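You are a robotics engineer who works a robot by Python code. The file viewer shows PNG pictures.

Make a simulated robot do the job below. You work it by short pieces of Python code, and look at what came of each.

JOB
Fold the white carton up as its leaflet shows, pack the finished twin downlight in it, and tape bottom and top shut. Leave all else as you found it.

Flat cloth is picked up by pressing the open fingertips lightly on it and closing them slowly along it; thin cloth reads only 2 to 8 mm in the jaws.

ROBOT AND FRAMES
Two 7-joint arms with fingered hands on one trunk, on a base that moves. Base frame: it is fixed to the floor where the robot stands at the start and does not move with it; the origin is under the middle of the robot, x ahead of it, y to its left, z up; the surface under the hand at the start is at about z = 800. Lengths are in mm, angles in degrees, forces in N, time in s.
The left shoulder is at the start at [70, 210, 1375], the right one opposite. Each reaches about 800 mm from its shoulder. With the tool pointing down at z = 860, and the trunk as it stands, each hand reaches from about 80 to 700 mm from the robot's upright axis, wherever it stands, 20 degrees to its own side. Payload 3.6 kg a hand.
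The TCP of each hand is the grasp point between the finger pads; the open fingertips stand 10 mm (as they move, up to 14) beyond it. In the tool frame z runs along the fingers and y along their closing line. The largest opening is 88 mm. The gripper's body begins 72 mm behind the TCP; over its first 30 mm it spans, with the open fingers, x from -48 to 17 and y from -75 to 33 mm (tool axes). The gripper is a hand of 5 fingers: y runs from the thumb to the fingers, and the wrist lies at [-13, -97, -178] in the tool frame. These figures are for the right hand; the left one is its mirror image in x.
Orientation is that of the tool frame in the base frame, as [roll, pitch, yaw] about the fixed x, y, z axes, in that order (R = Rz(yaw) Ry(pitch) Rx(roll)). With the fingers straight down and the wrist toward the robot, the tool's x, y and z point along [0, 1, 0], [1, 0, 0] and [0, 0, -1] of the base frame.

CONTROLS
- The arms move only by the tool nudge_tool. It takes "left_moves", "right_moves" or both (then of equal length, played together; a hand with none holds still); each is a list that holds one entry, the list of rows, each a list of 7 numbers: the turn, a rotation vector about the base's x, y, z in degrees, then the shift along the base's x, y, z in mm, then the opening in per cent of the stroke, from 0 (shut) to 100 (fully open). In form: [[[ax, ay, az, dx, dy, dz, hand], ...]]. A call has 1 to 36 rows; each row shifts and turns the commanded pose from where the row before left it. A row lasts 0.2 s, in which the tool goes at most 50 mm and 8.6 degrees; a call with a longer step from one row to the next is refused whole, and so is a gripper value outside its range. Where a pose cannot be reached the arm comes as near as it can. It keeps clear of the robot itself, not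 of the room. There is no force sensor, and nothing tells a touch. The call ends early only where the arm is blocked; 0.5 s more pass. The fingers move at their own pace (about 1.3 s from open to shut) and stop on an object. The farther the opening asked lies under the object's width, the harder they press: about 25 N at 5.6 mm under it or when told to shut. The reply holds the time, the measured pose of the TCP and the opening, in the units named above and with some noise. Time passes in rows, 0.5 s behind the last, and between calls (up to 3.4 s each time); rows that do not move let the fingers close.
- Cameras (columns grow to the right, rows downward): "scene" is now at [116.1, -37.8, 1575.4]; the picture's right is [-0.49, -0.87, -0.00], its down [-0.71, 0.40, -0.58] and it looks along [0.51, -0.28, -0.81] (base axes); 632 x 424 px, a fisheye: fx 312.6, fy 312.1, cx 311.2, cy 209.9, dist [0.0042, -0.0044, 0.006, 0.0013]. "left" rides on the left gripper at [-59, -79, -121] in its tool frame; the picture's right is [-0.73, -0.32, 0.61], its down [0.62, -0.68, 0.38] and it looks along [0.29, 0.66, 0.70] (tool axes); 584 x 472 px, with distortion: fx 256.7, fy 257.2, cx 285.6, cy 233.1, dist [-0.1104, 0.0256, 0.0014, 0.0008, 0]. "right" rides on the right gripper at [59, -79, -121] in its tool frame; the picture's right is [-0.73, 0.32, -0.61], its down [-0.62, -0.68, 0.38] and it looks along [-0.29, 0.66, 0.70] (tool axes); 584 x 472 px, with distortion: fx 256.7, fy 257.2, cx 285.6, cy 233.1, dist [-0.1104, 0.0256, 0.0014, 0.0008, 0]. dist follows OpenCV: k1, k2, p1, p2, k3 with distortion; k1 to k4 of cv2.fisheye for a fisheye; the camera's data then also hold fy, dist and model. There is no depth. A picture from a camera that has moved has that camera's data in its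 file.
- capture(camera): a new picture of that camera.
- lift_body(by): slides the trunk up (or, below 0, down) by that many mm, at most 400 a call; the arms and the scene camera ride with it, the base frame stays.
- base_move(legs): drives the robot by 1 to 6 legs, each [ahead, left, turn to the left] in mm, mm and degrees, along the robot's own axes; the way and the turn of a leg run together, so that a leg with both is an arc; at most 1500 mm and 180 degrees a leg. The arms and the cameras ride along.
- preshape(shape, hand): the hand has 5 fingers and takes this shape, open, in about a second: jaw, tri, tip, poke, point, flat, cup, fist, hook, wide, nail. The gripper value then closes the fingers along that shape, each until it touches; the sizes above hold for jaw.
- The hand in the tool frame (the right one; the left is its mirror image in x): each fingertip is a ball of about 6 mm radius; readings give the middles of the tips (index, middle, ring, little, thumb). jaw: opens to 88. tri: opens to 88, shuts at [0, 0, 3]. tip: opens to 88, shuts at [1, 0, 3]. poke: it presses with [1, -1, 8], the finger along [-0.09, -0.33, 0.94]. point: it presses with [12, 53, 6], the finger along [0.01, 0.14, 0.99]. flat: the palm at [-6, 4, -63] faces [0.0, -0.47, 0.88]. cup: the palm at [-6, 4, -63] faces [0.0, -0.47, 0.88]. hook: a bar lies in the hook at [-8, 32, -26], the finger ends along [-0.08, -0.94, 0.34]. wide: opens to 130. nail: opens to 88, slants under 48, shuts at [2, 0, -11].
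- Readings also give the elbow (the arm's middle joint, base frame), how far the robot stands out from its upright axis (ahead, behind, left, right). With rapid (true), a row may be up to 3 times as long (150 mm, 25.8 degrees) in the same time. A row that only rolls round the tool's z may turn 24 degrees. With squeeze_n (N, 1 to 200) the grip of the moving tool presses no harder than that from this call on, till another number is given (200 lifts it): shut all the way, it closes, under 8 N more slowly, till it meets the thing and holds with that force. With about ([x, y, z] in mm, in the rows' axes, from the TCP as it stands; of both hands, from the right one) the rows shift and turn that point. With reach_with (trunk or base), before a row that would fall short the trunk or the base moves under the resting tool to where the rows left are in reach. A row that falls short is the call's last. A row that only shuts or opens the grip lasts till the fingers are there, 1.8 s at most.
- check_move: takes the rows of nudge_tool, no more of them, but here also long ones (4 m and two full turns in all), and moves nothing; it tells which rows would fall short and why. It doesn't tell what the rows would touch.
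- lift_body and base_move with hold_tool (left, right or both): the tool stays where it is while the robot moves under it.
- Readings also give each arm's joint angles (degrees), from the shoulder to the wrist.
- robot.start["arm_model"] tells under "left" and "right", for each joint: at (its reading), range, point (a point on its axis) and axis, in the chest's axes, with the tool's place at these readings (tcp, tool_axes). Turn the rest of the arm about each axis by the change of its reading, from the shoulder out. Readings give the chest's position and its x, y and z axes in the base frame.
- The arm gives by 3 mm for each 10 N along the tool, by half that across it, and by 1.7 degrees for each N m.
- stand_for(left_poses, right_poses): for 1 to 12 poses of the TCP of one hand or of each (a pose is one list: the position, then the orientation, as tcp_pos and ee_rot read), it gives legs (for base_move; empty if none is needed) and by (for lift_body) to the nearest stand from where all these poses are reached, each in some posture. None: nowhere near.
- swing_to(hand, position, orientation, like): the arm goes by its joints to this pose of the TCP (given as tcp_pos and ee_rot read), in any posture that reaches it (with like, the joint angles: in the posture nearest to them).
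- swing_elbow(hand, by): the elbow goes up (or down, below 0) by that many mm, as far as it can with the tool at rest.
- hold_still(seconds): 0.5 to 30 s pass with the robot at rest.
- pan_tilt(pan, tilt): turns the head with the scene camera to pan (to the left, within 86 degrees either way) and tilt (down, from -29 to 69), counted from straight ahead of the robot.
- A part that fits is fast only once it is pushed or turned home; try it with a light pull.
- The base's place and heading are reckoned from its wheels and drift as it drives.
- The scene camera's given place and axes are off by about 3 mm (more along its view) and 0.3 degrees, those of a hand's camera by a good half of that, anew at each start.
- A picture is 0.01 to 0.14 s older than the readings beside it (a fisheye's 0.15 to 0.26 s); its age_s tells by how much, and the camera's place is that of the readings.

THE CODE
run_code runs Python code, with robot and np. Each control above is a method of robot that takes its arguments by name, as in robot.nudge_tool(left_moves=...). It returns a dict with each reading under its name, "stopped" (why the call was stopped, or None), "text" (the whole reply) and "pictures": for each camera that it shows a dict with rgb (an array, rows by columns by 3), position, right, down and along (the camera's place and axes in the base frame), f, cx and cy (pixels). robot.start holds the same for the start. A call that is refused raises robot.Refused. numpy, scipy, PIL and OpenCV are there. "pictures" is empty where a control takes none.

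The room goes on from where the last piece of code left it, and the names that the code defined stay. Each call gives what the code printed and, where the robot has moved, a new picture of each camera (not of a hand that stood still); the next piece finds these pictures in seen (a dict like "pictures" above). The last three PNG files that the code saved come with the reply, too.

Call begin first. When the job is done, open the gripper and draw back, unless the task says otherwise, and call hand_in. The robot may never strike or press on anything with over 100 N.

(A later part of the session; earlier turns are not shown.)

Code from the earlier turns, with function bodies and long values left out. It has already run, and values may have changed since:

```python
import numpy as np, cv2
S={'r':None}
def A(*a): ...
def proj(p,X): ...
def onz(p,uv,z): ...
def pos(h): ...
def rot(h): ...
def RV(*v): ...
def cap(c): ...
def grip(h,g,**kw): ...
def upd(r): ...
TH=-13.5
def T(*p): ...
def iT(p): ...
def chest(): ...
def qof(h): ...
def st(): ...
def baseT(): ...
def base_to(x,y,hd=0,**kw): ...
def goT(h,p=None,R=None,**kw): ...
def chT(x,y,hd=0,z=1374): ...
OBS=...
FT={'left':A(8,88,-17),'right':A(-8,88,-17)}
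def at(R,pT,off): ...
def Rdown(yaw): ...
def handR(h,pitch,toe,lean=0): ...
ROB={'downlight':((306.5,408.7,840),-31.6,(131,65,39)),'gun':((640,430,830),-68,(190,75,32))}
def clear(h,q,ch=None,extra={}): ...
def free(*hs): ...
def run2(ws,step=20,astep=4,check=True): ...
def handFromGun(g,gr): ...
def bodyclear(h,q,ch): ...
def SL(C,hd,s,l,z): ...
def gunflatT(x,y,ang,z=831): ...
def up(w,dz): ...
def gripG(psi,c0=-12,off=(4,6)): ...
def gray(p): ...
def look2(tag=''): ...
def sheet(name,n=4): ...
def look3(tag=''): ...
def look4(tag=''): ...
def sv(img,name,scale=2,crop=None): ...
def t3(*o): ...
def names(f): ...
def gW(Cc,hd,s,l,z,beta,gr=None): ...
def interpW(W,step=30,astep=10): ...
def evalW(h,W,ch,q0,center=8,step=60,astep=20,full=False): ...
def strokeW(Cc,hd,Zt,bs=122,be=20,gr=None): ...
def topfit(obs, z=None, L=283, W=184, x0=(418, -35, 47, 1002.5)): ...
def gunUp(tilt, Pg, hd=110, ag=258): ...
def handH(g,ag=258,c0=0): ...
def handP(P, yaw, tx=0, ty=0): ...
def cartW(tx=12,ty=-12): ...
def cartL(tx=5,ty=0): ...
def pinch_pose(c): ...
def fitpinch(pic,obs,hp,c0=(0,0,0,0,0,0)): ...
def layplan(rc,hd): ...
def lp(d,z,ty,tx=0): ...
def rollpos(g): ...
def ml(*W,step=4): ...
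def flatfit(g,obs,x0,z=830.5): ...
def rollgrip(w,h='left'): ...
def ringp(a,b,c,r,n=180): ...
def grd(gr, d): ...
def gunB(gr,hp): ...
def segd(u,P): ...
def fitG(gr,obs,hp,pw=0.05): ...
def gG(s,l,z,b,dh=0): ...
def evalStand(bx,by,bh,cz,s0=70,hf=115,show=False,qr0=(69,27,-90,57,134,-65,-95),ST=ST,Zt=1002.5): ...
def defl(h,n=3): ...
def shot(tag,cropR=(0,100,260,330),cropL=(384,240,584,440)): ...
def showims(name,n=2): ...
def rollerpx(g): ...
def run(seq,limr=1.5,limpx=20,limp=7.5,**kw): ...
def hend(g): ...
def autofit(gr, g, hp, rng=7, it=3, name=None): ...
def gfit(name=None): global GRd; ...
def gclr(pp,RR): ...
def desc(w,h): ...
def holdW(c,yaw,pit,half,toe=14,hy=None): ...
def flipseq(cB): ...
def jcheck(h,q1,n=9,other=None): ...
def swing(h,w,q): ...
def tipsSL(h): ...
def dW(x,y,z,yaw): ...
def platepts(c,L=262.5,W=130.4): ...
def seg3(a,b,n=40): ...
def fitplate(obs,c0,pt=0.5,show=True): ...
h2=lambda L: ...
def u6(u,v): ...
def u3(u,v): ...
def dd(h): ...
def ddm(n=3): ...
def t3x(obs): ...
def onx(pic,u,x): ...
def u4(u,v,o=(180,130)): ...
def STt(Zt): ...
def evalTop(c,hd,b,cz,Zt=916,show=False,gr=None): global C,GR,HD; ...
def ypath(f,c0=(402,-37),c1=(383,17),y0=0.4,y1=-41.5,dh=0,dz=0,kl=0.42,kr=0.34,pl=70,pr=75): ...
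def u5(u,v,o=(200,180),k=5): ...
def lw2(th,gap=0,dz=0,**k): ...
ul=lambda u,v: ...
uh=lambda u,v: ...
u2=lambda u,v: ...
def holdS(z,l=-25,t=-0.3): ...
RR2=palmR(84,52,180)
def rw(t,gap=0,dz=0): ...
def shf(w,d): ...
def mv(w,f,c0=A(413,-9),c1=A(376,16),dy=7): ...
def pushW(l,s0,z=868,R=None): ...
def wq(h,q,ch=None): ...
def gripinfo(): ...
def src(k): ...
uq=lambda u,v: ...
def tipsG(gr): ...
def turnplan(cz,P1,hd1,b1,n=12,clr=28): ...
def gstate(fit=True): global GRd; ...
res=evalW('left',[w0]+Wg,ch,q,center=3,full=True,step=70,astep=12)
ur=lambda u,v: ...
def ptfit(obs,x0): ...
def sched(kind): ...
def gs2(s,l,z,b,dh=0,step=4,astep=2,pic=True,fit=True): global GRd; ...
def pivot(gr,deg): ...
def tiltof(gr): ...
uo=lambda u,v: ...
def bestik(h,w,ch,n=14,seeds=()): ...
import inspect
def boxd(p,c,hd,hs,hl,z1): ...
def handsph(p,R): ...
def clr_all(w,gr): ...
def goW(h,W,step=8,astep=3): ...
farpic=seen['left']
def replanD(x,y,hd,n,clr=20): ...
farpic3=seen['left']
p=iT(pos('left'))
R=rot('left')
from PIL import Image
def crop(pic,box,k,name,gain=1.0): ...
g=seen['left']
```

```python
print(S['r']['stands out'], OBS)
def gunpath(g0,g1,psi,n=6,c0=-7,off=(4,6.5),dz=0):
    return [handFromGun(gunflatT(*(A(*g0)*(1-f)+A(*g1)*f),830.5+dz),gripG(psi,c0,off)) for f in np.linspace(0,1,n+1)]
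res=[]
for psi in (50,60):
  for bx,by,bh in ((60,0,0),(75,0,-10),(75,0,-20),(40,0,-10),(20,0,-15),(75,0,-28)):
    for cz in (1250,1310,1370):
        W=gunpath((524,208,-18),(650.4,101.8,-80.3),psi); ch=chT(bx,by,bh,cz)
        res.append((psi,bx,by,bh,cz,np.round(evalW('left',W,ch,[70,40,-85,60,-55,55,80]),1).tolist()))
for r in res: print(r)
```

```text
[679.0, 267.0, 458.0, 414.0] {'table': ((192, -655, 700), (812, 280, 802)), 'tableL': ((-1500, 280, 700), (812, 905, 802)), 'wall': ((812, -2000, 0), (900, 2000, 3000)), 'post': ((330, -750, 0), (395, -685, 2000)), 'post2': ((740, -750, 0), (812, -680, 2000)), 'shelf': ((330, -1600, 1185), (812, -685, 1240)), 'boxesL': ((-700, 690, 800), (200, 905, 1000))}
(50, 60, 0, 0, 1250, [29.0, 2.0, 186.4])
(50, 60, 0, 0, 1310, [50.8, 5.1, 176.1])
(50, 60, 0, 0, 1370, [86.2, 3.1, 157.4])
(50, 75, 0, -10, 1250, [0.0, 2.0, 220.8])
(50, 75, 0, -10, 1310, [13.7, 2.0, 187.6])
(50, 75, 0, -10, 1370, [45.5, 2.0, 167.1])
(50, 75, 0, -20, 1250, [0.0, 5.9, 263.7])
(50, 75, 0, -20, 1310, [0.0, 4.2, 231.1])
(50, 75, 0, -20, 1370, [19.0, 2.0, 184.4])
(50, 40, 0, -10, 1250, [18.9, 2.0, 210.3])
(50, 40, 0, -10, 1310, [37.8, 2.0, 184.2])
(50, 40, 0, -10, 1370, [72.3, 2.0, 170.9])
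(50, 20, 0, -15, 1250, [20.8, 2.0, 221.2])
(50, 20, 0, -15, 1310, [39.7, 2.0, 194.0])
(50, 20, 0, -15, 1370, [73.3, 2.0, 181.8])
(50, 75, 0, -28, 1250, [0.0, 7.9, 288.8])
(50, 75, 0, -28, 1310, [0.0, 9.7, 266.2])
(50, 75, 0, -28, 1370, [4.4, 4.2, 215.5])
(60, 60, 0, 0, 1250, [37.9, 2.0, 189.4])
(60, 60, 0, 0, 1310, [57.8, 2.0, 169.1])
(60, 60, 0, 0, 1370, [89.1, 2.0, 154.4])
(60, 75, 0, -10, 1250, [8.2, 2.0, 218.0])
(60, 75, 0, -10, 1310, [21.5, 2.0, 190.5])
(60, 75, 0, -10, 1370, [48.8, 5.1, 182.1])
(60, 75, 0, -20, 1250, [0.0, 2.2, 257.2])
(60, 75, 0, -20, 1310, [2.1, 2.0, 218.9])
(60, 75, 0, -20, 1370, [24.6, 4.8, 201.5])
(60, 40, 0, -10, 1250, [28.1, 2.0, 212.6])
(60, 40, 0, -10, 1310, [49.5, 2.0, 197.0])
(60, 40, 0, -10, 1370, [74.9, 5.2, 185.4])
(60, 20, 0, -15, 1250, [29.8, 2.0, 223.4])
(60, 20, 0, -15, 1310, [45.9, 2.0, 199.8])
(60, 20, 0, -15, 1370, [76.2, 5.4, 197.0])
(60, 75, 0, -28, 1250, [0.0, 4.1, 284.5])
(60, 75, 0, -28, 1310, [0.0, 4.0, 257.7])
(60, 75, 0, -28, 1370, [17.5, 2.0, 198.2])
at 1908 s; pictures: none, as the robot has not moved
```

```python
ch=chT(75,-7,-23,1300)
for psi in (45,50):
    W=gunpath((524,208,-18),(650.4,101.8,-80.3),psi)
    for r,w in zip(evalW('left',W,ch,[70,40,-85,60,-55,55,80],full=True,step=200,astep=90),W):
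        print(psi,np.round(r[0]).astype(int),round(r[1],1),round(r[2]),clear('left',r[0],ch)[:2])
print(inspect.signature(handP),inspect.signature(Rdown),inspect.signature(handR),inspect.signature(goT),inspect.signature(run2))
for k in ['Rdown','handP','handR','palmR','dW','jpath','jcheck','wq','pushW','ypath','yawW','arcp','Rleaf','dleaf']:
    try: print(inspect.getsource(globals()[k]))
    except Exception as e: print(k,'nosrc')
```

```text
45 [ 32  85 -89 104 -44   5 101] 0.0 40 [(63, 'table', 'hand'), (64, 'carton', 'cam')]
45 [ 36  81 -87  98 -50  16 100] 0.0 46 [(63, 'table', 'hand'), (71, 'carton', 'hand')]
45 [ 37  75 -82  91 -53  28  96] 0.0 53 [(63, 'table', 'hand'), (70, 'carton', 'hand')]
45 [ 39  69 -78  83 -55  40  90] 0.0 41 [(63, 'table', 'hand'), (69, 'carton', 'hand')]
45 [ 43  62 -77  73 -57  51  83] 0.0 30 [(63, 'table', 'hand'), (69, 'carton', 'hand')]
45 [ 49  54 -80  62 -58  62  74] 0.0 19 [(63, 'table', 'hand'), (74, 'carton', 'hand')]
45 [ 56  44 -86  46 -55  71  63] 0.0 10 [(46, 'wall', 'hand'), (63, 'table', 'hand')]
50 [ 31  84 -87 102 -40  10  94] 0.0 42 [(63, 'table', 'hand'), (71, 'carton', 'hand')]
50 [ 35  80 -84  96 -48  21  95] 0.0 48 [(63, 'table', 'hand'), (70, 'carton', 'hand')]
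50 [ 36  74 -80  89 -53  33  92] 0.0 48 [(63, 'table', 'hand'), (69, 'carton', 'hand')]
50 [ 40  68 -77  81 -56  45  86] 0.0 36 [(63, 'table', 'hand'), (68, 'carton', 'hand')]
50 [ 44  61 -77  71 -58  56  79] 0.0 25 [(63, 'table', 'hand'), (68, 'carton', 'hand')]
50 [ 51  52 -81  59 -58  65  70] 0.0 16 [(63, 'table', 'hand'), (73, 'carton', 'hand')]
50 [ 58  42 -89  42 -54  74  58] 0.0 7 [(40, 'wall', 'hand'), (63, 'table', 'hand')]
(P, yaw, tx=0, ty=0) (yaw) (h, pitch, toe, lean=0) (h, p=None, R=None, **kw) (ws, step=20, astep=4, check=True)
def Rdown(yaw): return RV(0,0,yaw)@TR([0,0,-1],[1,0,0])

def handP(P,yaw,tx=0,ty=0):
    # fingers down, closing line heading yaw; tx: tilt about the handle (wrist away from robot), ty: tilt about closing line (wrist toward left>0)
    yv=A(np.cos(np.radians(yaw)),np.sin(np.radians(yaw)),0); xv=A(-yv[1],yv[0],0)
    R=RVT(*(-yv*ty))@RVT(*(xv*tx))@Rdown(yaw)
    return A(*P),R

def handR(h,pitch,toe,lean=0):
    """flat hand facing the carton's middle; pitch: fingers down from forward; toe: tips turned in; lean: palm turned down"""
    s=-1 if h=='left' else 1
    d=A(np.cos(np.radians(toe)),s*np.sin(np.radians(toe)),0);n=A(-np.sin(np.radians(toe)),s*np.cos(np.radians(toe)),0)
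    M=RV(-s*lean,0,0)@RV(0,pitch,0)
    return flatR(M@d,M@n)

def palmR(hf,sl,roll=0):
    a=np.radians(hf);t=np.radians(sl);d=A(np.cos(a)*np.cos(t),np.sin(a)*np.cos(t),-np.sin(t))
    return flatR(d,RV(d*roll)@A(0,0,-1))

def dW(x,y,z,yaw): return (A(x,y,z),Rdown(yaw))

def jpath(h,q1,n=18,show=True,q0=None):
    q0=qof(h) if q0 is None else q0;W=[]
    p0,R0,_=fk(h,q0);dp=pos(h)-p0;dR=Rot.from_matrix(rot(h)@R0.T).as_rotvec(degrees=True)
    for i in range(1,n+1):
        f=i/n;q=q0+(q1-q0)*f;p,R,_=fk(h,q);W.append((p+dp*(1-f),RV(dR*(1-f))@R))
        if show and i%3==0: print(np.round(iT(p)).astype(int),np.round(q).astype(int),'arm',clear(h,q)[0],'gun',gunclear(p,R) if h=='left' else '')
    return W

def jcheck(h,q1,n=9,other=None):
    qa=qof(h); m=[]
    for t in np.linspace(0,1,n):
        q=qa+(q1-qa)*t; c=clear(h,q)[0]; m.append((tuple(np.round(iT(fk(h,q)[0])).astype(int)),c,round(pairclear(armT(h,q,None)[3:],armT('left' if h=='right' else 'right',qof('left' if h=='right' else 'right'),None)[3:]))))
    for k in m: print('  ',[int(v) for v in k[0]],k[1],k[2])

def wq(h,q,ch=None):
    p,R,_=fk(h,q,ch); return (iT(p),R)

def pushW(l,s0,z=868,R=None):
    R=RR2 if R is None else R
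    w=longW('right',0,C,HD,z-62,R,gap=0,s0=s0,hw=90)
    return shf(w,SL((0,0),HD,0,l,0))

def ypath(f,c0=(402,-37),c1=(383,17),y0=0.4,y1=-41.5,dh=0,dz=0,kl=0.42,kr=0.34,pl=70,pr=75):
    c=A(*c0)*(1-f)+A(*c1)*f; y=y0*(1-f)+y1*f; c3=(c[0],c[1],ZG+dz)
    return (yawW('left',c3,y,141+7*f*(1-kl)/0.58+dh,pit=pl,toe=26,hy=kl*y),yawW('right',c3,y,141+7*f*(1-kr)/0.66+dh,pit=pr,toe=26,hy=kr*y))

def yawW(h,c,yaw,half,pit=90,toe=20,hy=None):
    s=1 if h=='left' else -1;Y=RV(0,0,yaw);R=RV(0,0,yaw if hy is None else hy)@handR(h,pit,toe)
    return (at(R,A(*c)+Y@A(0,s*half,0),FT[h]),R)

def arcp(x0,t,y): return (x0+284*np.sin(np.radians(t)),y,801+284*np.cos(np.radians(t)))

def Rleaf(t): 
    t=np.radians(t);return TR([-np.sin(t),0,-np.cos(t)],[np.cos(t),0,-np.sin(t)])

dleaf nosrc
at 1908 s; pictures: none, as the robot has not moved
```

```python
upd(robot.lift_body(by=1300-S['r']['chest position'][2])); free(); st()
wpk=dW(230,-300,1080,20); 
print(bestik('right',wpk,chest(),seeds=[qof('right')]))
W=[(iT(pos('right')),rot('right')),wpk]
for r in evalW('right',W,chest(),qof('right'),full=True): print(np.round(r[0]).astype(int),round(r[1],1),round(r[2]),round(r[3]),clear('right',r[0])[0],clear('right',r[0],chT(75,-7,-23,1300))[0])
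```

```text
left T [ 529.4  202.5 1060. ] z [ 0.36  0.   -0.93] y [-0.02 -1.   -0.01] open 129.5 wide q [ 82  42 -88  63 -60  57  90] elbT [ 192.  373. 1268.]
right T [ 452.  -110.9 1044.7] z [-0.02  0.14 -0.99] y [-0.13  0.98  0.14] open 0.1 flat q [ 74  31 -79  66 119 -70 -73] elbT [ 218. -367. 1231.]
baseT [-122.95  -26.33] hd 0.4 chest z 1300.7 t 1910.1
[]
[ 74  31 -78  65 119 -70 -73] 0.0 11 245 (149, 'carton', 'tip') (84, 'leaf', 'tip')
[ 71  47 -78  91 110 -57 -50] 0.0 24 275 (154, 'carton', 'tip') (125, 'leaf', 'tip')
[ 70  62 -79 110  97 -48 -26] 0.0 33 270 (159, 'carton', 'tip') (166, 'leaf', 'tip')
[ 68  75 -79 125  82 -45  -1] 0.0 19 242 (166, 'carton', 'tip') (203, 'post', 'fore')
[ 65  87 -77 137  68 -46  21] 0.0 7 207 (181, 'carton', 'tip') (236, 'post', 'hand')
[ 73  98 -85 142  67 -48  31] 19.2 2 203 (211, 'carton', 'tip') (221, 'post', 'tip')
at 1910 s; pictures: scene, right, left
```

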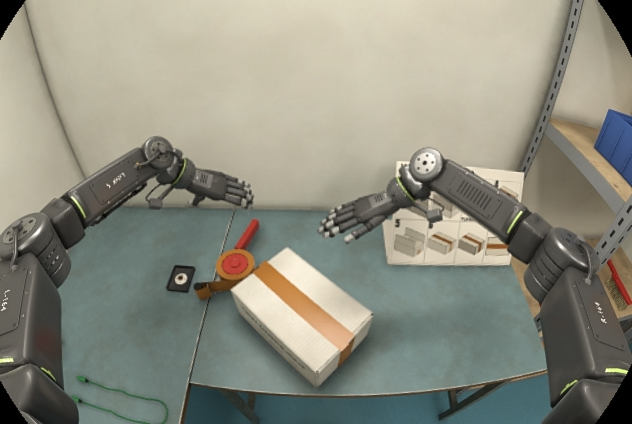

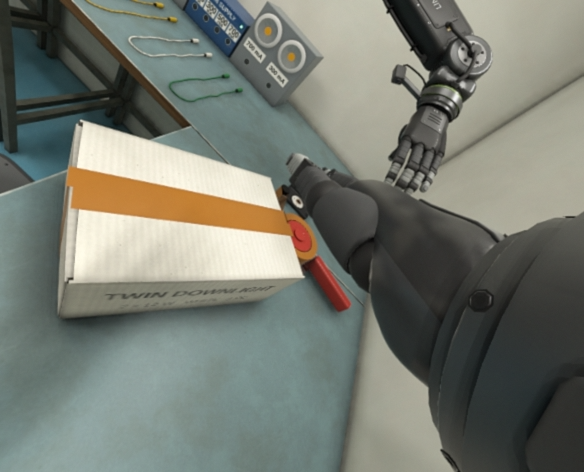

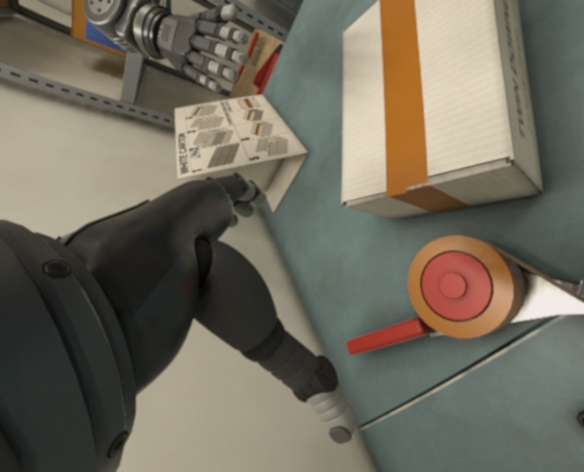

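```python
Wp=interpW(W,60,20); goW('right',[Wp[3]],step=30,astep=6)
def relW(w,b_from,b_to):
    # pose w as seen at stand b_from -> same relative pose at stand b_to
    M=RV(0,0,b_to[2]-b_from[2]); d=M@(A(*w[0])-A(b_from[0],b_from[1],0))+A(b_to[0],b_to[1],0)
    return (d,M@w[1])
wG=handFromGun(gunflatT(527,204,-18,830.5),gripG(48,-7,(4,6.5)))
wl=relW(up(wG,190),(75,-7,-23),baseT())
Wl=[(iT(pos('left')),rot('left')),wl]
for r in evalW('left',Wl,chest(),qof('left'),full=True): print(np.round(r[0]).astype(int),round(r[1],1),round(r[2]),round(r[3]),clear('left',r[0])[0])
```

```text
[ 81  42 -88  61 -60  57  89] 0.0 24 272 (187, 'carton', 'hand')
[ 80  53 -89  78 -64  51 102] 0.0 30 291 (179, 'carton', 'hand')
[ 79  63 -89  91 -69  47 114] 0.0 34 306 (172, 'carton', 'hand')
[ 76  72 -88 102 -73  44 124] 0.0 37 307 (172, 'carton', 'hand')
[ 72  82 -86 110 -76  42 132] 0.0 34 305 (183, 'carton', 'hand')
[ 66  91 -84 118 -77  39 137] 0.0 26 296 (204, 'carton', 'hand')
[ 59 100 -81 123 -75  34 139] 0.0 21 293 (234, 'carton', 'hand')
[ 49 110 -80 127 -68  28 136] 0.0 17 293 (252, 'tableL', 'hand')
at 1912 s; pictures: scene, right
```

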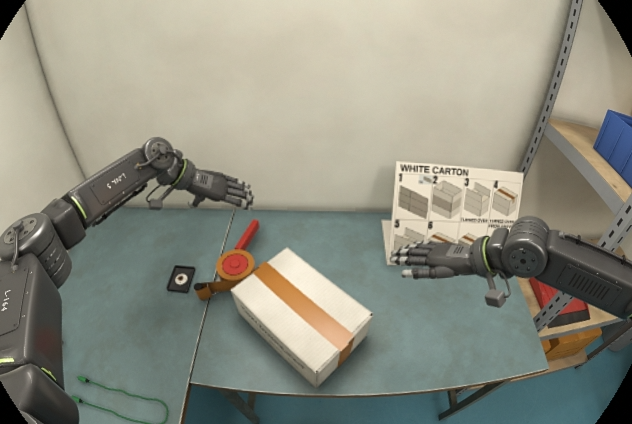

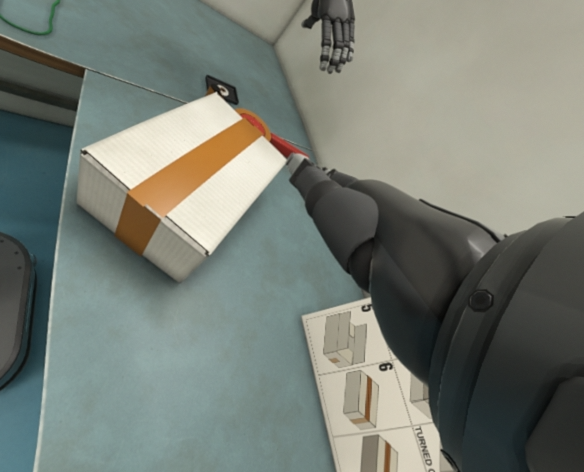

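```python
wl=relW((A(610,165,1000),RV(0,0,-20)@wG[1]),(75,-7,-23),baseT())
Wl=[(iT(pos('left')),rot('left')),wl]
rr=evalW('left',Wl,chest(),qof('left'),full=True)
for r in rr: print(np.round(r[0]).astype(int),round(r[1],1),round(r[2]),round(r[3]),clear('left',r[0])[0],clear('left',r[0],chT(75,-7,-23,1300))[0])
if max(r[0][1] for r in rr)<92:
    goW('left',[wl],step=30,astep=6)
    base_to(75,-7,-23); free(); upd(robot.pan_tilt(pan=35,tilt=48)); st()
```

```text
[ 81  42 -88  61 -60  57  89] 0.0 24 272 (187, 'carton', 'hand') (14, 'wall', 'hand')
[ 80  52 -89  75 -62  54  99] 0.0 27 289 (175, 'carton', 'hand') (42, 'wall', 'hand')
[ 77  61 -89  84 -64  52 106] 0.0 29 303 (162, 'carton', 'hand') (71, 'wall', 'hand')
[ 74  70 -88  92 -64  50 111] 0.0 31 316 (160, 'carton', 'hand') (99, 'wall', 'hand')
[ 69  78 -86  98 -64  49 115] 0.0 32 320 (171, 'carton', 'hand') (126, 'wall', 'hand')
[ 63  85 -84 102 -61  48 116] 0.0 33 325 (195, 'carton', 'hand') (153, 'wall', 'hand')
left T [ 608.2  166.3 1001.6] z [-0. -0. -1.] y [ 0.07 -1.    0.  ] open 129.5 wide q [ 72  86 -94 102 -60  47 115] elbT [ 390.  420. 1289.]
right T [ 399.  -363.2 1065.6] z [ 0.04  0.05 -1.  ] y [0.88 0.46 0.06] open 0.1 flat q [ 75  75 -86 125  82 -43  -1] elbT [  41. -530. 1277.]
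baseT [73.42 -9.83] hd -23.6 chest z 1305.0 t 1919.9
at 1920 s; pictures: scene, right, left
```

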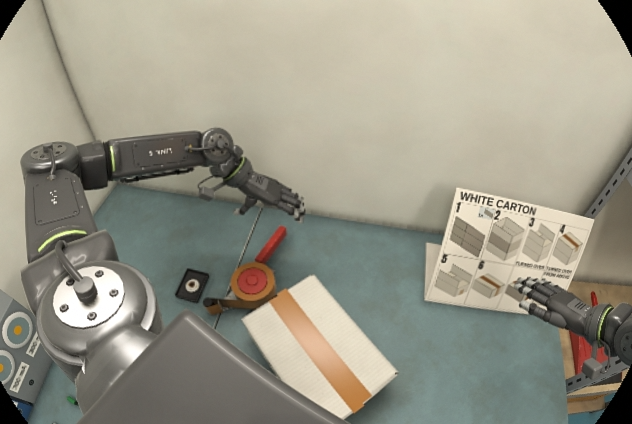

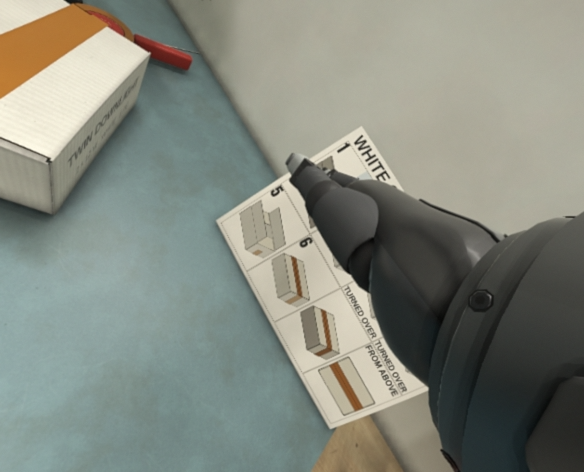

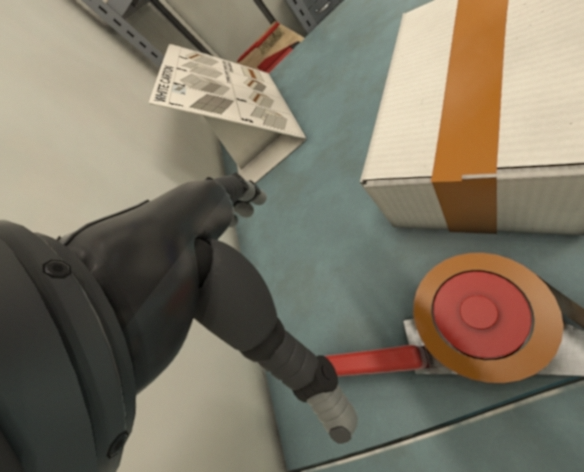

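```python
goW('left',[up(wG,110)],step=20,astep=5); st()
g=cap('left'); 
o,Rg=gunflatT(527,204,-18,830.5)
for X in ((106.7,59.6,-27.5),(0,0,-25),(297,35,-10)): print(np.round(np.ravel(proj(g,T(*(o+Rg@A(*X)))))[:2],1))
crop(g,(284,160,584,400),3,'g.png')
hs=cap('scene')
for X in ((106.7,59.6,-27.5),(0,0,-25),(297,35,-10)): print(np.round(np.ravel(proj(hs,T(*(o+Rg@A(*X)))))[:2],1))
crop(hs,(160,200,340,340),5,'h.png')
```

```text
left T [520.1 208.  948.2] z [-0.  0. -1.] y [ 0.41 -0.91 -0.  ] open 129.5 wide q [  60  100 -102  120  -75   20  134] elbT [ 320.  450. 1312.]
right T [ 398.8 -363.  1065.7] z [ 0.04  0.05 -1.  ] y [0.88 0.46 0.06] open 0.1 flat q [ 75  75 -86 125  82 -43  -1] elbT [  42. -534. 1277.]
baseT [73.42 -9.83] hd -23.6 chest z 1305.0 t 1922.1
[347.7 305.7]
[491.4 433.3]
[224.3 301.5]
[251.7 280. ]
[206.4 301.7]
[286.  227.5]
at 1922 s; pictures: scene, left, g.png, h.png
```

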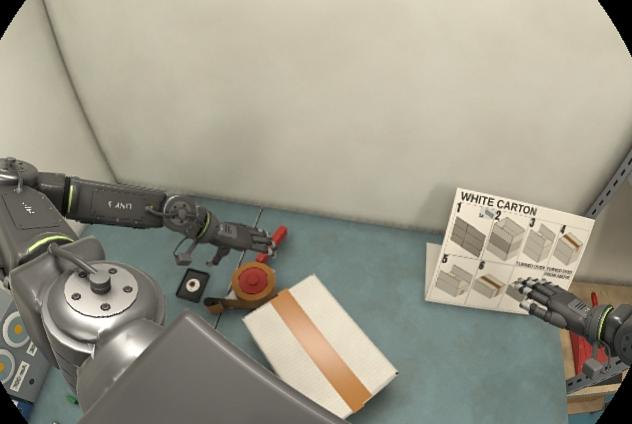

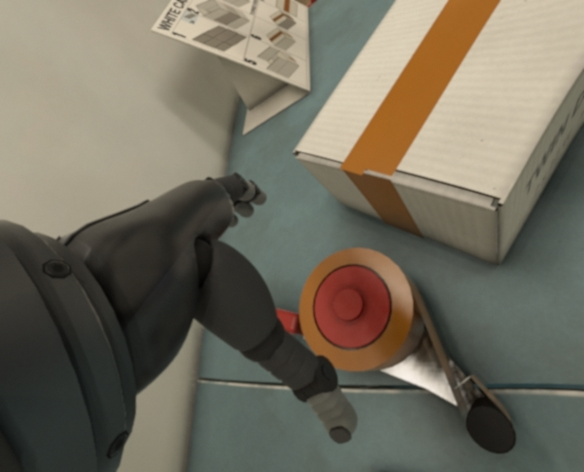

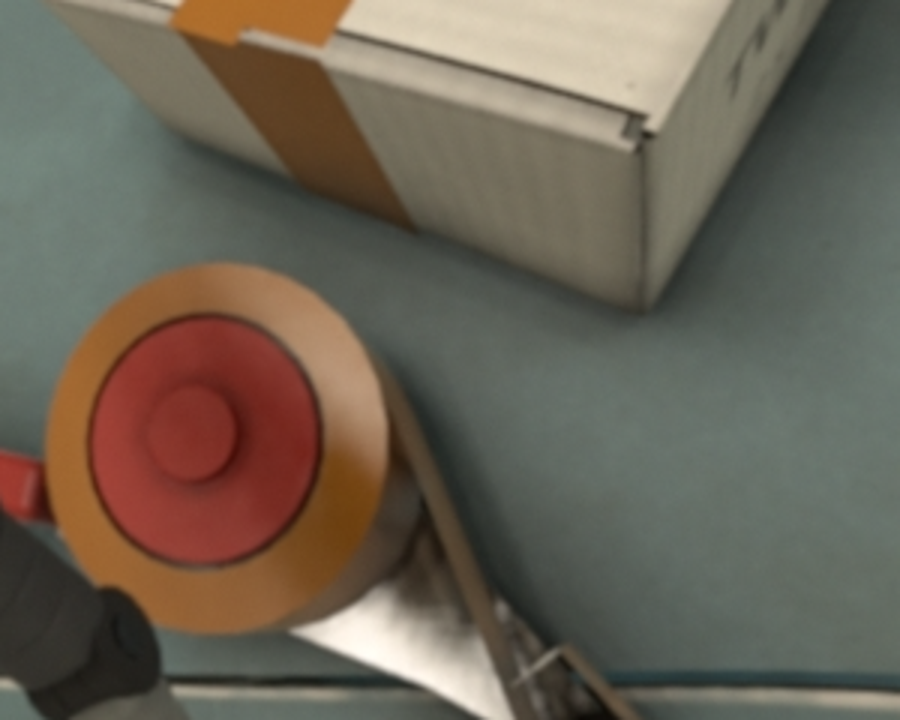

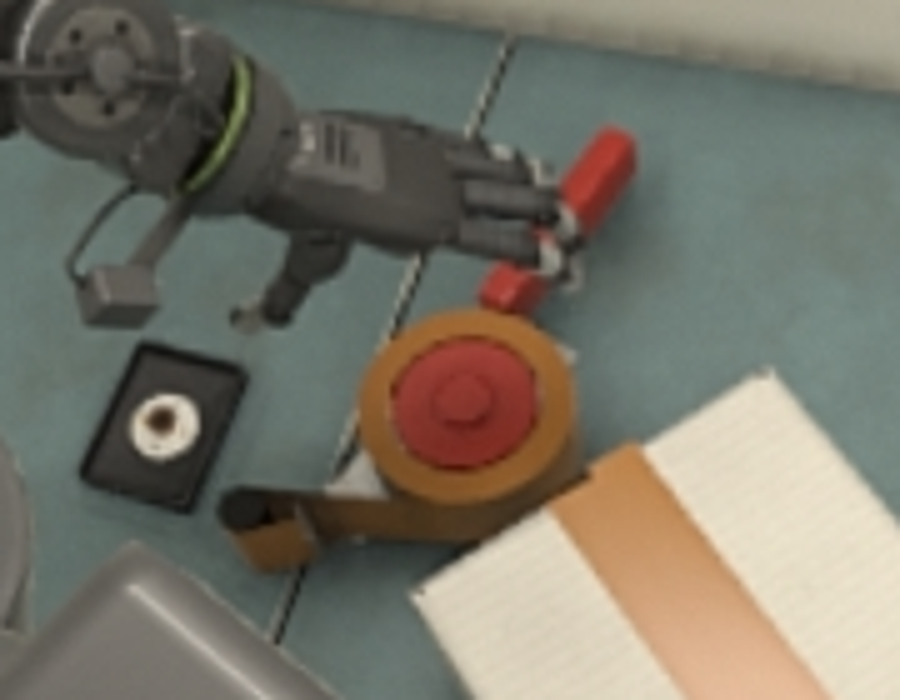

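```python
gx=flatfit(g,[((106.7,59.6,-27.5),(347.7,304.3)),((0,0,-25),(492,430))],(527,204,-18))
GP=gripG(48,-7,(4,6.5))
wG=handFromGun(gunflatT(gx[0],gx[1],gx[2],830.5),GP)
goW('left',[up(wG,60)],step=15); 
upd(robot.swing_elbow(hand='left',by=-50)); free('left'); st()
goW('left',[up(wG,25),wG],step=8); st(); print(wG[0])
grip('left',0); GRd=GP; gstate(True)
```

```text
flat [526.8 202.9 -17.6 830.6] [ 0.  0. -0. -0.  0.]
left T [520.1 207.7 895.8] z [ 0.  0. -1.] y [ 0.42 -0.91  0.  ] open 129.5 wide q [  63   94 -112  114  -72   12  129] elbT [ 345.  444. 1288.]
right T [ 399.  -363.1 1065.1] z [ 0.04  0.05 -1.  ] y [0.88 0.46 0.06] open 0.1 flat q [ 76  75 -86 125  83 -44  -1] elbT [  41. -535. 1273.]
baseT [73.42 -9.83] hd -23.6 chest z 1297.0 t 1924.9
left T [521.4 206.9 837.1] z [ 0.  0. -1.] y [ 0.41 -0.91  0.  ] open 129.5 wide q [  51   85 -108  105  -34    6   91] elbT [ 373.  426. 1256.]
right T [ 399.  -363.1 1065.6] z [ 0.04  0.05 -1.  ] y [0.88 0.46 0.06] open 0.1 flat q [ 76  75 -86 125  83 -44  -1] elbT [  40. -535. 1272.]
baseT [73.42 -9.83] hd -23.6 chest z 1295.7 t 1927.0
[520.52 207.13 837.5 ]
open 111.3 thumb [-53.5  -0.5] q [  51   86 -108  105  -34    6   91] grip o [98.3 61.2 -9. ] psi 49.2 tilt -2.6 -2.0 n 48
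  tips r [58.4 56.9 57.1 58.4] c [-13.1  -9.9 -10.6 -11.5] ang [  61.   48.   32. -139.] centre in tool [7.8 4.7 8.5]
at 1929 s; pictures: scene, left
```

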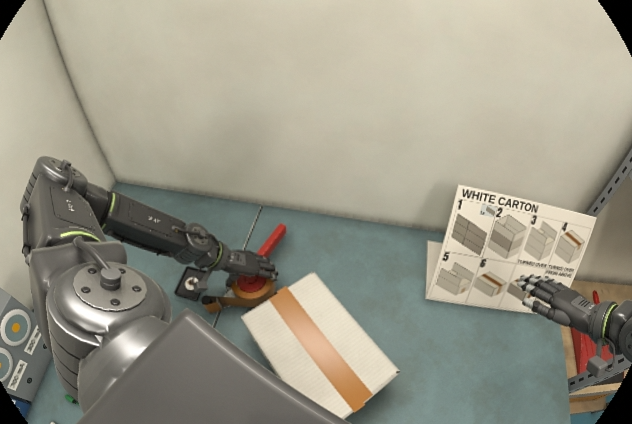

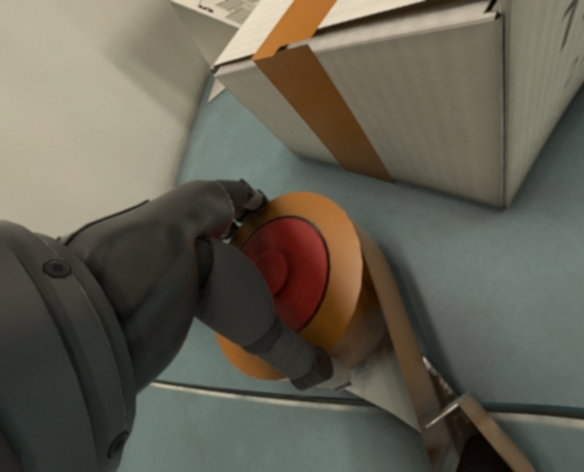

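```python
Wg=gunpath(gx[:3],(650.4,101.8,-80.3),48,n=8,dz=6)
goW('left',[Wg[0]],step=3); gstate(True)
goW('left',Wg[1:4],step=8,astep=3); gstate(True)
o,Rg=gunB(GRd,(pos('left'),rot('left'))); print(np.round(iT(o+Rg@A(106.7,59.6,0)),1),np.degrees(np.arctan2(*iT(Rg[:,0])[[1,0]])))
```

```text
open 108.6 thumb [-53.2  -1.3] q [  52   86 -108  105  -34    6   92] grip o [102.4  59.1  -8.6] psi 50.0 tilt 1.1 0.9 n 43
  tips r [57.7 57.3 57.4 56.6] c [-14.6 -12.6 -14.1  -9. ] ang [  58.   44.   30. -135.] centre in tool [2.8 3.  8.7]
open 107.6 thumb [-55.1  -2. ] q [  62   75 -109   91  -41   29   86] grip o [101.6  61.1  -9.8] psi 48.3 tilt 2.6 1.5 n 44
  tips r [57.5 57.  57.4 57.6] c [-15.1 -13.6 -15.4 -10.4] ang [  59.   43.   30. -137.] centre in tool [ 4.4  2.  10.1]
[573.9 168.6 835. ] -41.00593152117602
at 1932 s; pictures: scene, left
```

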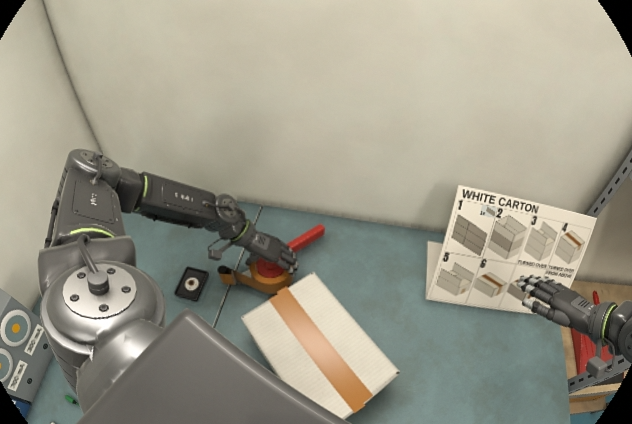

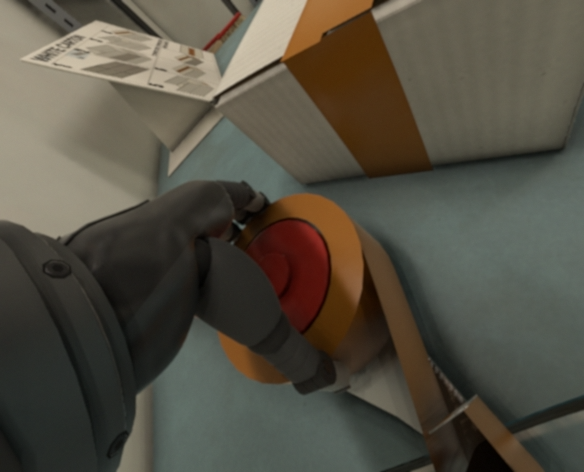

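```python
goW('left',Wg[4:7],step=8,astep=3); gstate(True)
goW('left',Wg[7:],step=8,astep=3); gstate(True)
o,Rg=gunB(GRd,(pos('left'),rot('left'))); print(np.round(iT(o+Rg@A(106.7,59.6,0)),1),np.degrees(np.arctan2(*iT(Rg[:,0])[[1,0]])))
st()
```

```text
open 107.8 thumb [-54.  -3.] q [  64   60 -105   70  -42   51   71] grip o [102.8  61.6  -7.9] psi 50.5 tilt 2.5 1.2 n 45
  tips r [57.7 58.4 57.3 55.3] c [-13.1 -11.3 -12.9  -9.7] ang [  60.   45.   32. -135.] centre in tool [3.9 0.8 8.1]
open 107.1 thumb [-54.  -3.] q [  65   46 -104   50  -43   68   59] grip o [101.8  61.2  -8.9] psi 50.2 tilt 2.5 1.6 n 45
  tips r [58.3 57.4 58.5 56.3] c [-15.8 -12.7 -14.5 -10.4] ang [  60.   45.   33. -136.] centre in tool [4.4 1.7 9.1]
[653.7 105.2 834.1] -78.12747562917828
left T [651.3 109.3 843.3] z [-0.  0. -1.] y [-0.62 -0.78  0.  ] open 107.1 wide q [  65   46 -104   50  -43   68   59] elbT [ 491.  261. 1194.]
right T [ 399.4 -363.6 1065.3] z [ 0.04  0.05 -1.  ] y [0.89 0.46 0.06] open 0.1 flat q [ 76  75 -86 125  83 -44  -1] elbT [  39. -535. 1273.]
baseT [73.42 -9.83] hd -23.6 chest z 1296.8 t 1936.3
at 1936 s; pictures: scene, left
```

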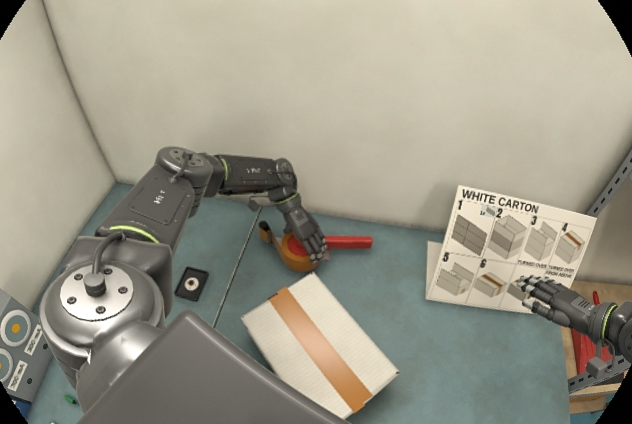

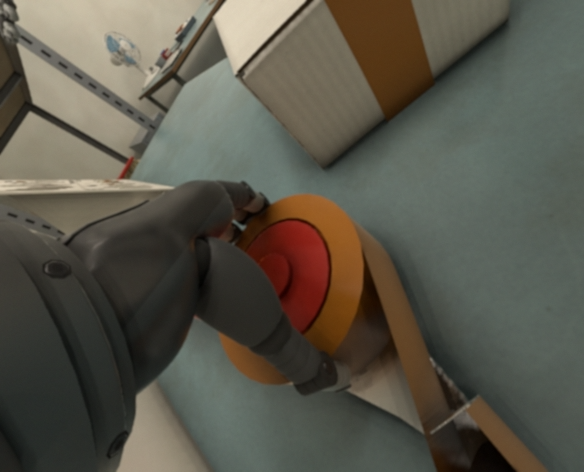

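```python
s0=robot.start['pictures']['scene']; hs=cap('scene')
crop(s0,(0,0,632,424),2,'s0.png'); crop(hs,(100,150,460,360),3,'h.png')
print(s0['position'],hs['position'])
```

```text
[ 116.1  -37.8 1575.4] [ 195.2  -59.1 1505.5]
at 1936 s; pictures: s0.png, h.png
```

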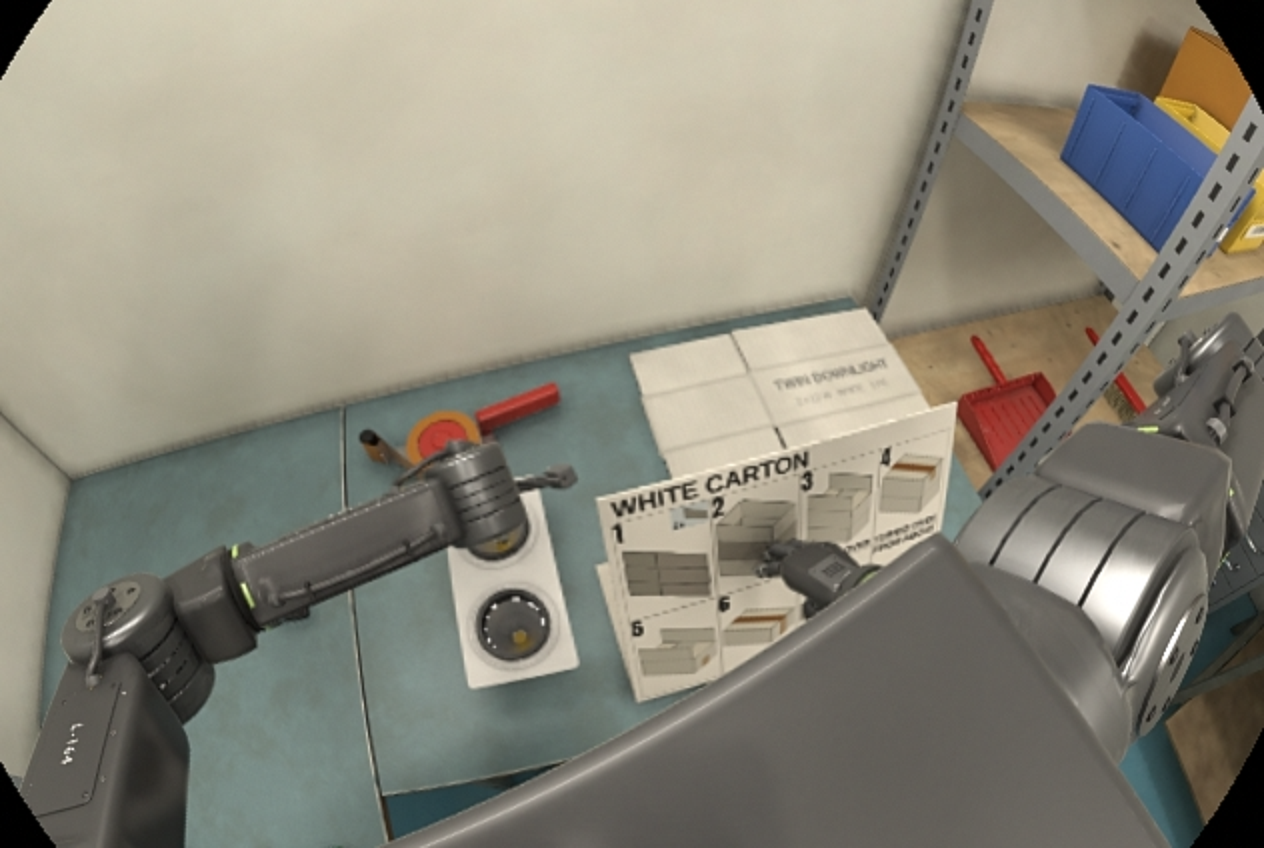

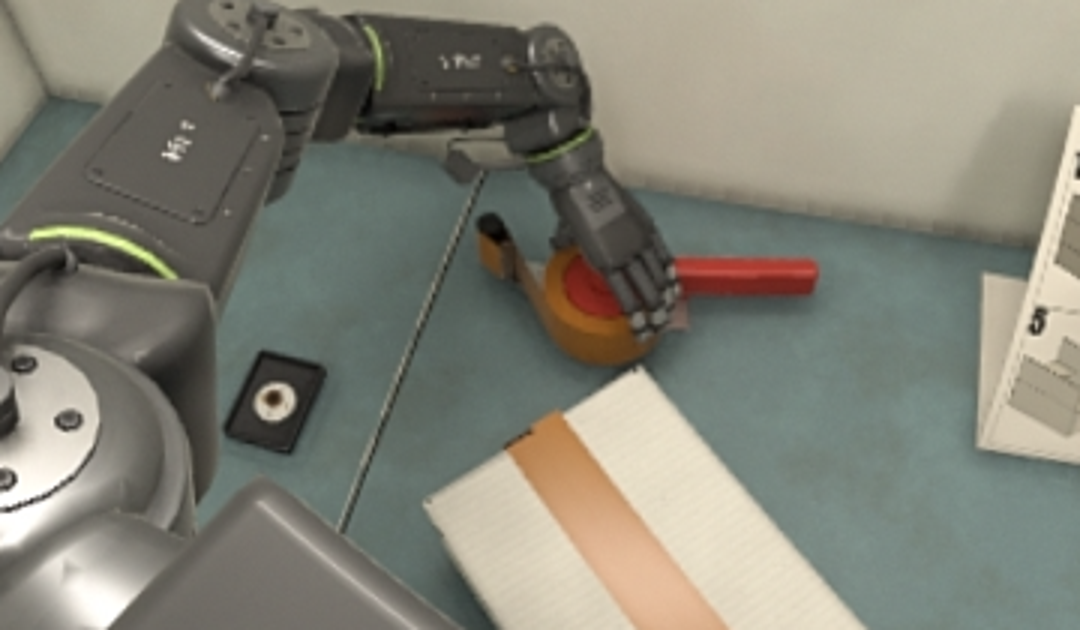

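```python
def oz(p,uv,z): return np.round(iT(np.ravel(onz(p,uv,z))),0)
print('start seam',oz(s0,(342/2,408/2),802),oz(s0,(380/2,795/2),802),'wall',oz(s0,(600/2,352/2),802),'roller',oz(s0,(368/2,437/2),855),'handle end',oz(s0,(557/2,386/2),845),'leaf',oz(s0,(638/2,700/2),803),oz(s0,(598/2,497/2),1064),oz(s0,(957/2,403/2),1064))
f=lambda u,v:(100+u/3,150+v/3)
print('now seam',oz(hs,f(483,175),802),oz(hs,f(342,530),802),'wall',oz(hs,f(800,213),802),'roller',oz(hs,f(490,223),855),'handle end',oz(hs,f(816,262),849))
```

```text
start seam [800. 281. 802.] [193. 276. 802.] wall [ 794. -160.  802.] roller [687. 220. 855.] handle end [709. -72. 845.] leaf [244. -63. 803.] [ 394.  -62. 1064.] [ 392. -480. 1064.]
now seam [796. 270. 802.] [403. 270. 802.] wall [811. -51. 802.] roller [697. 225. 855.] handle end [717. -68. 849.]
at 1936 s; pictures: none, as the robot has not moved
```

```python
w1=handFromGun(gunflatT(646,89,-81.5,836.5),GP); w2=handFromGun(gunflatT(646,89,-81.5,831),GP)
goW('left',[w1,w2],step=5,astep=2); gstate(True)
grip('left',100)
print(evalW('left',[w2,up(w2,110)],chest(),qof('left')))
goW('left',[up(w2,40),up(w2,110)],step=12); st()
```

```text
open 106.9 thumb [-53.7  -2. ] q [  64   45 -104   50  -43   68   59] grip o [101.3  62.3  -8.5] psi 52.5 tilt -0.3 2.0 n 47
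  tips r [59.2 58.1 58.9 55.2] c [-14.8 -12.4 -13.5  -8.6] ang [  64.   49.   36. -134.] centre in tool [6.  0.8 8.5]
(np.float64(1.1287388872670407e-05), np.float64(8.72703576962094), np.float64(262.53629540500685))
left T [644.5  96.8 949.2] z [ 0.  0. -1.] y [-0.64 -0.77 -0.01] open 129.2 wide q [  82   57 -109   72  -47   70   73] elbT [ 490.  307. 1259.]
right T [ 398.9 -363.4 1065.5] z [ 0.04  0.05 -1.  ] y [0.89 0.46 0.06] open 0.1 flat q [ 76  75 -86 126  84 -45  -1] elbT [  40. -535. 1269.]
baseT [73.42 -9.83] hd -23.6 chest z 1292.6 t 1941.6
at 1942 s; pictures: scene, left
```

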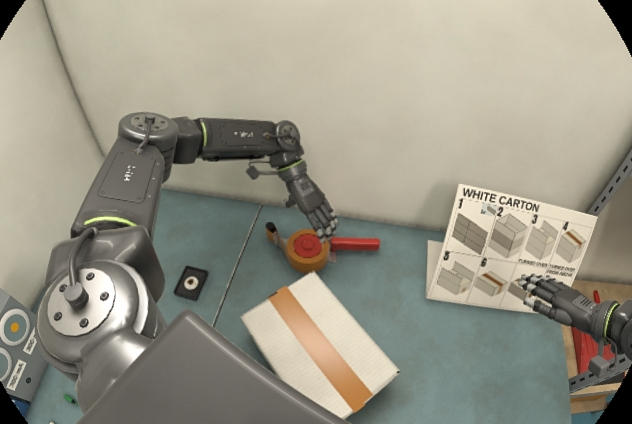

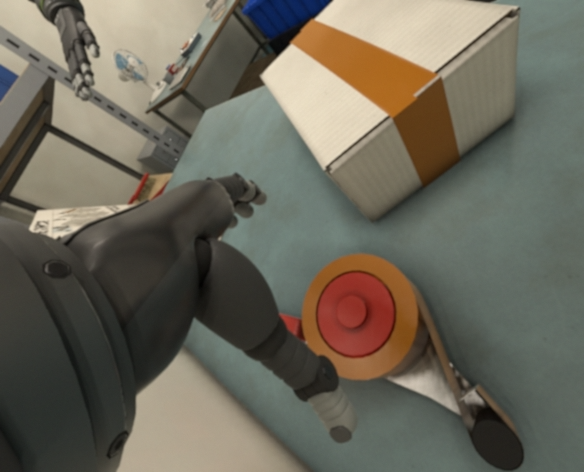

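```python
goW('left',[(A(610,140,1010),RV(0,0,25)@w2[1])],step=20,astep=5)
base_to(-50,-45,-23.6); base_to(-50,-45,0); free(); upd(robot.pan_tilt(pan=5,tilt=50)); st()
print(np.round(iT(RR2),2) if False else np.round(RV(0,0,-TH)@RR2,2), FT, np.round(S['r']['right_fingertips']))
```

```text
left T [ 382.6  307.2 1008.4] z [ 0.  0. -1.] y [ 0.16 -0.99 -0.  ] open 129.2 wide q [  89   78 -109   96  -54   58  100] elbT [ 109.  462. 1290.]
right T [ 390.9 -238.9 1066.4] z [ 0.02  0.06 -1.  ] y [0.62 0.78 0.06] open 0.1 flat q [ 75  75 -86 125  83 -44  -1] elbT [ 133. -540. 1275.]
baseT [-49.17 -44.51] hd 0.5 chest z 1301.7 t 1948.3
[[ 0.99  0.02  0.1 ]
 [-0.1   0.17  0.98]
 [-0.   -0.98  0.17]] {'left': array([  8.,  88., -17.]), 'right': array([ -8.,  88., -17.])} [[ 10.  83. -24.]
 [ -8.  89. -15.]
 [-27.  82. -20.]
 [-46.  66. -31.]
 [ 34.  46. -39.]]
at 1948 s; pictures: scene, right, left
```

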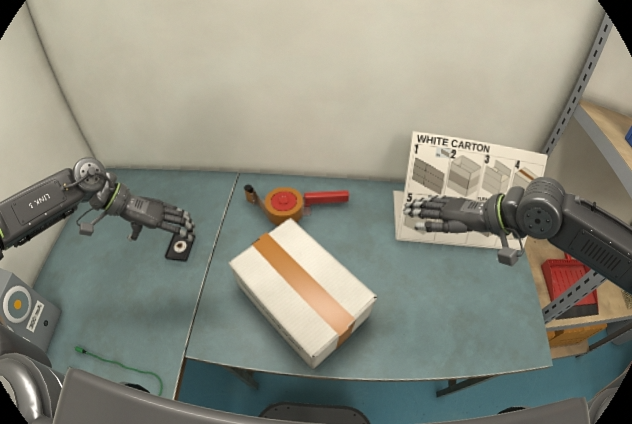

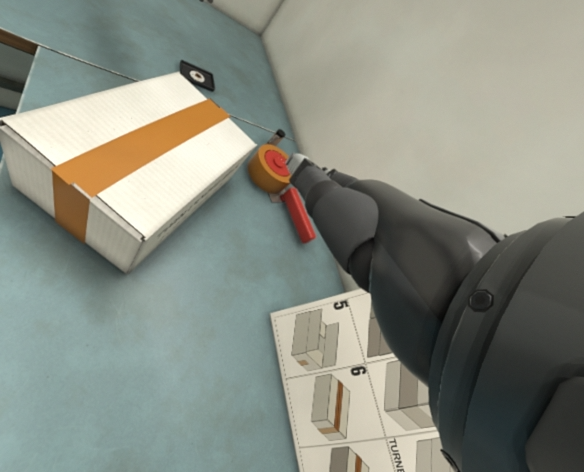

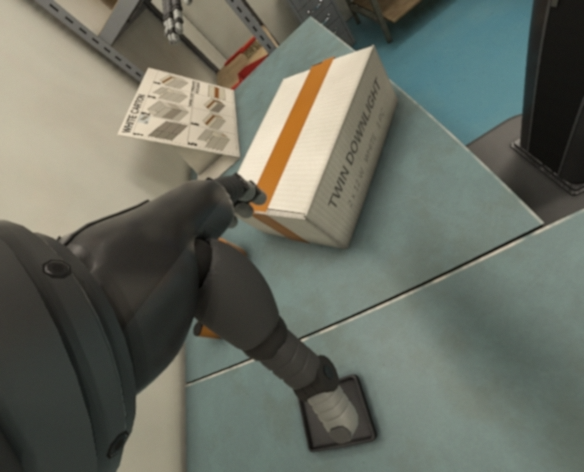

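```python
hs=cap('scene'); crop(hs,(200,180,400,380),5,'h.png')
cx=topfit([(hs,[(312,357),(229,264),(292,218),(376,296)])],z=908,x0=(379,19,47,908))
print('seam',oz(hs,(238,176),802),oz(hs,(186,358),802))
def pW(c,hd,s0,l,z=858,pit=80,toe=25,k=0.6):
    R=RV(0,0,k*hd)@handR('right',pit,toe)
    return (at(R,SL(c,hd,s0,l,z),FT['right']),R)
def handpts(w):
    tp=[(10,83,-24),(-8,89,-15),(-27,82,-20),(-46,66,-31),(34,46,-39)]
    return [w[0]+iT(w[1]@A(*t)) for t in tp]
for pit,toe,k in ((80,25,0.6),(60,30,0.5),(45,35,0.3),(60,35,0.8)):
    W=[pW((379,15),47.7,-90,-92-6,pit=pit,toe=toe,k=k),pW((365,50),25,-90,-98,pit=pit,toe=toe,k=k),pW((360,80),0,-60,-98,pit=pit,toe=toe,k=k),pW((360,115),0,0,-98,pit=pit,toe=toe,k=k)]
    print(pit,toe,k,bestik('right',W[0],chest(),seeds=[qof('right')]),np.round(evalW('right',W,chest(),qof('right')),1),[round(boxd(p,(379,15),47.7,141.5,92,915)) for p in handpts(W[0])], np.round(W[0][0]))
```

```text
top [381.2  19.1  47.7 907.7] res [ 0.7 -0.4 -0.8 -2.3 -1.7  1.   1.6  1.3 -0.3]
seam [788. 277. 802.] [192. 268. 802.]
80 25 0.6 [(32, [70, 42, -108, 85, -41, 49, -114], 257)] [  0.   19.6 103.8] [18, 4, 2, 5, 36] [ 374. -102.  945.]
60 30 0.5 [(34, [37, 51, -71, 92, -55, 47, -128], 235)] [ 0.  24.1 63.2] [18, 4, 1, 2, 34] [ 351. -120.  939.]
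45 35 0.3 [(34, [9, 45, -41, 94, 119, -47, 36], 200)] [ 0.  28.9 50.1] [18, 5, 0, -3, 30] [ 334. -126.  927.]
60 35 0.8 [(12, [47, 42, -78, 73, -45, 69, -144], 240)] [ 0.   8.8 82.2] [16, 4, 6, 15, 35] [ 357. -136.  939.]
at 1948 s; pictures: h.png
```

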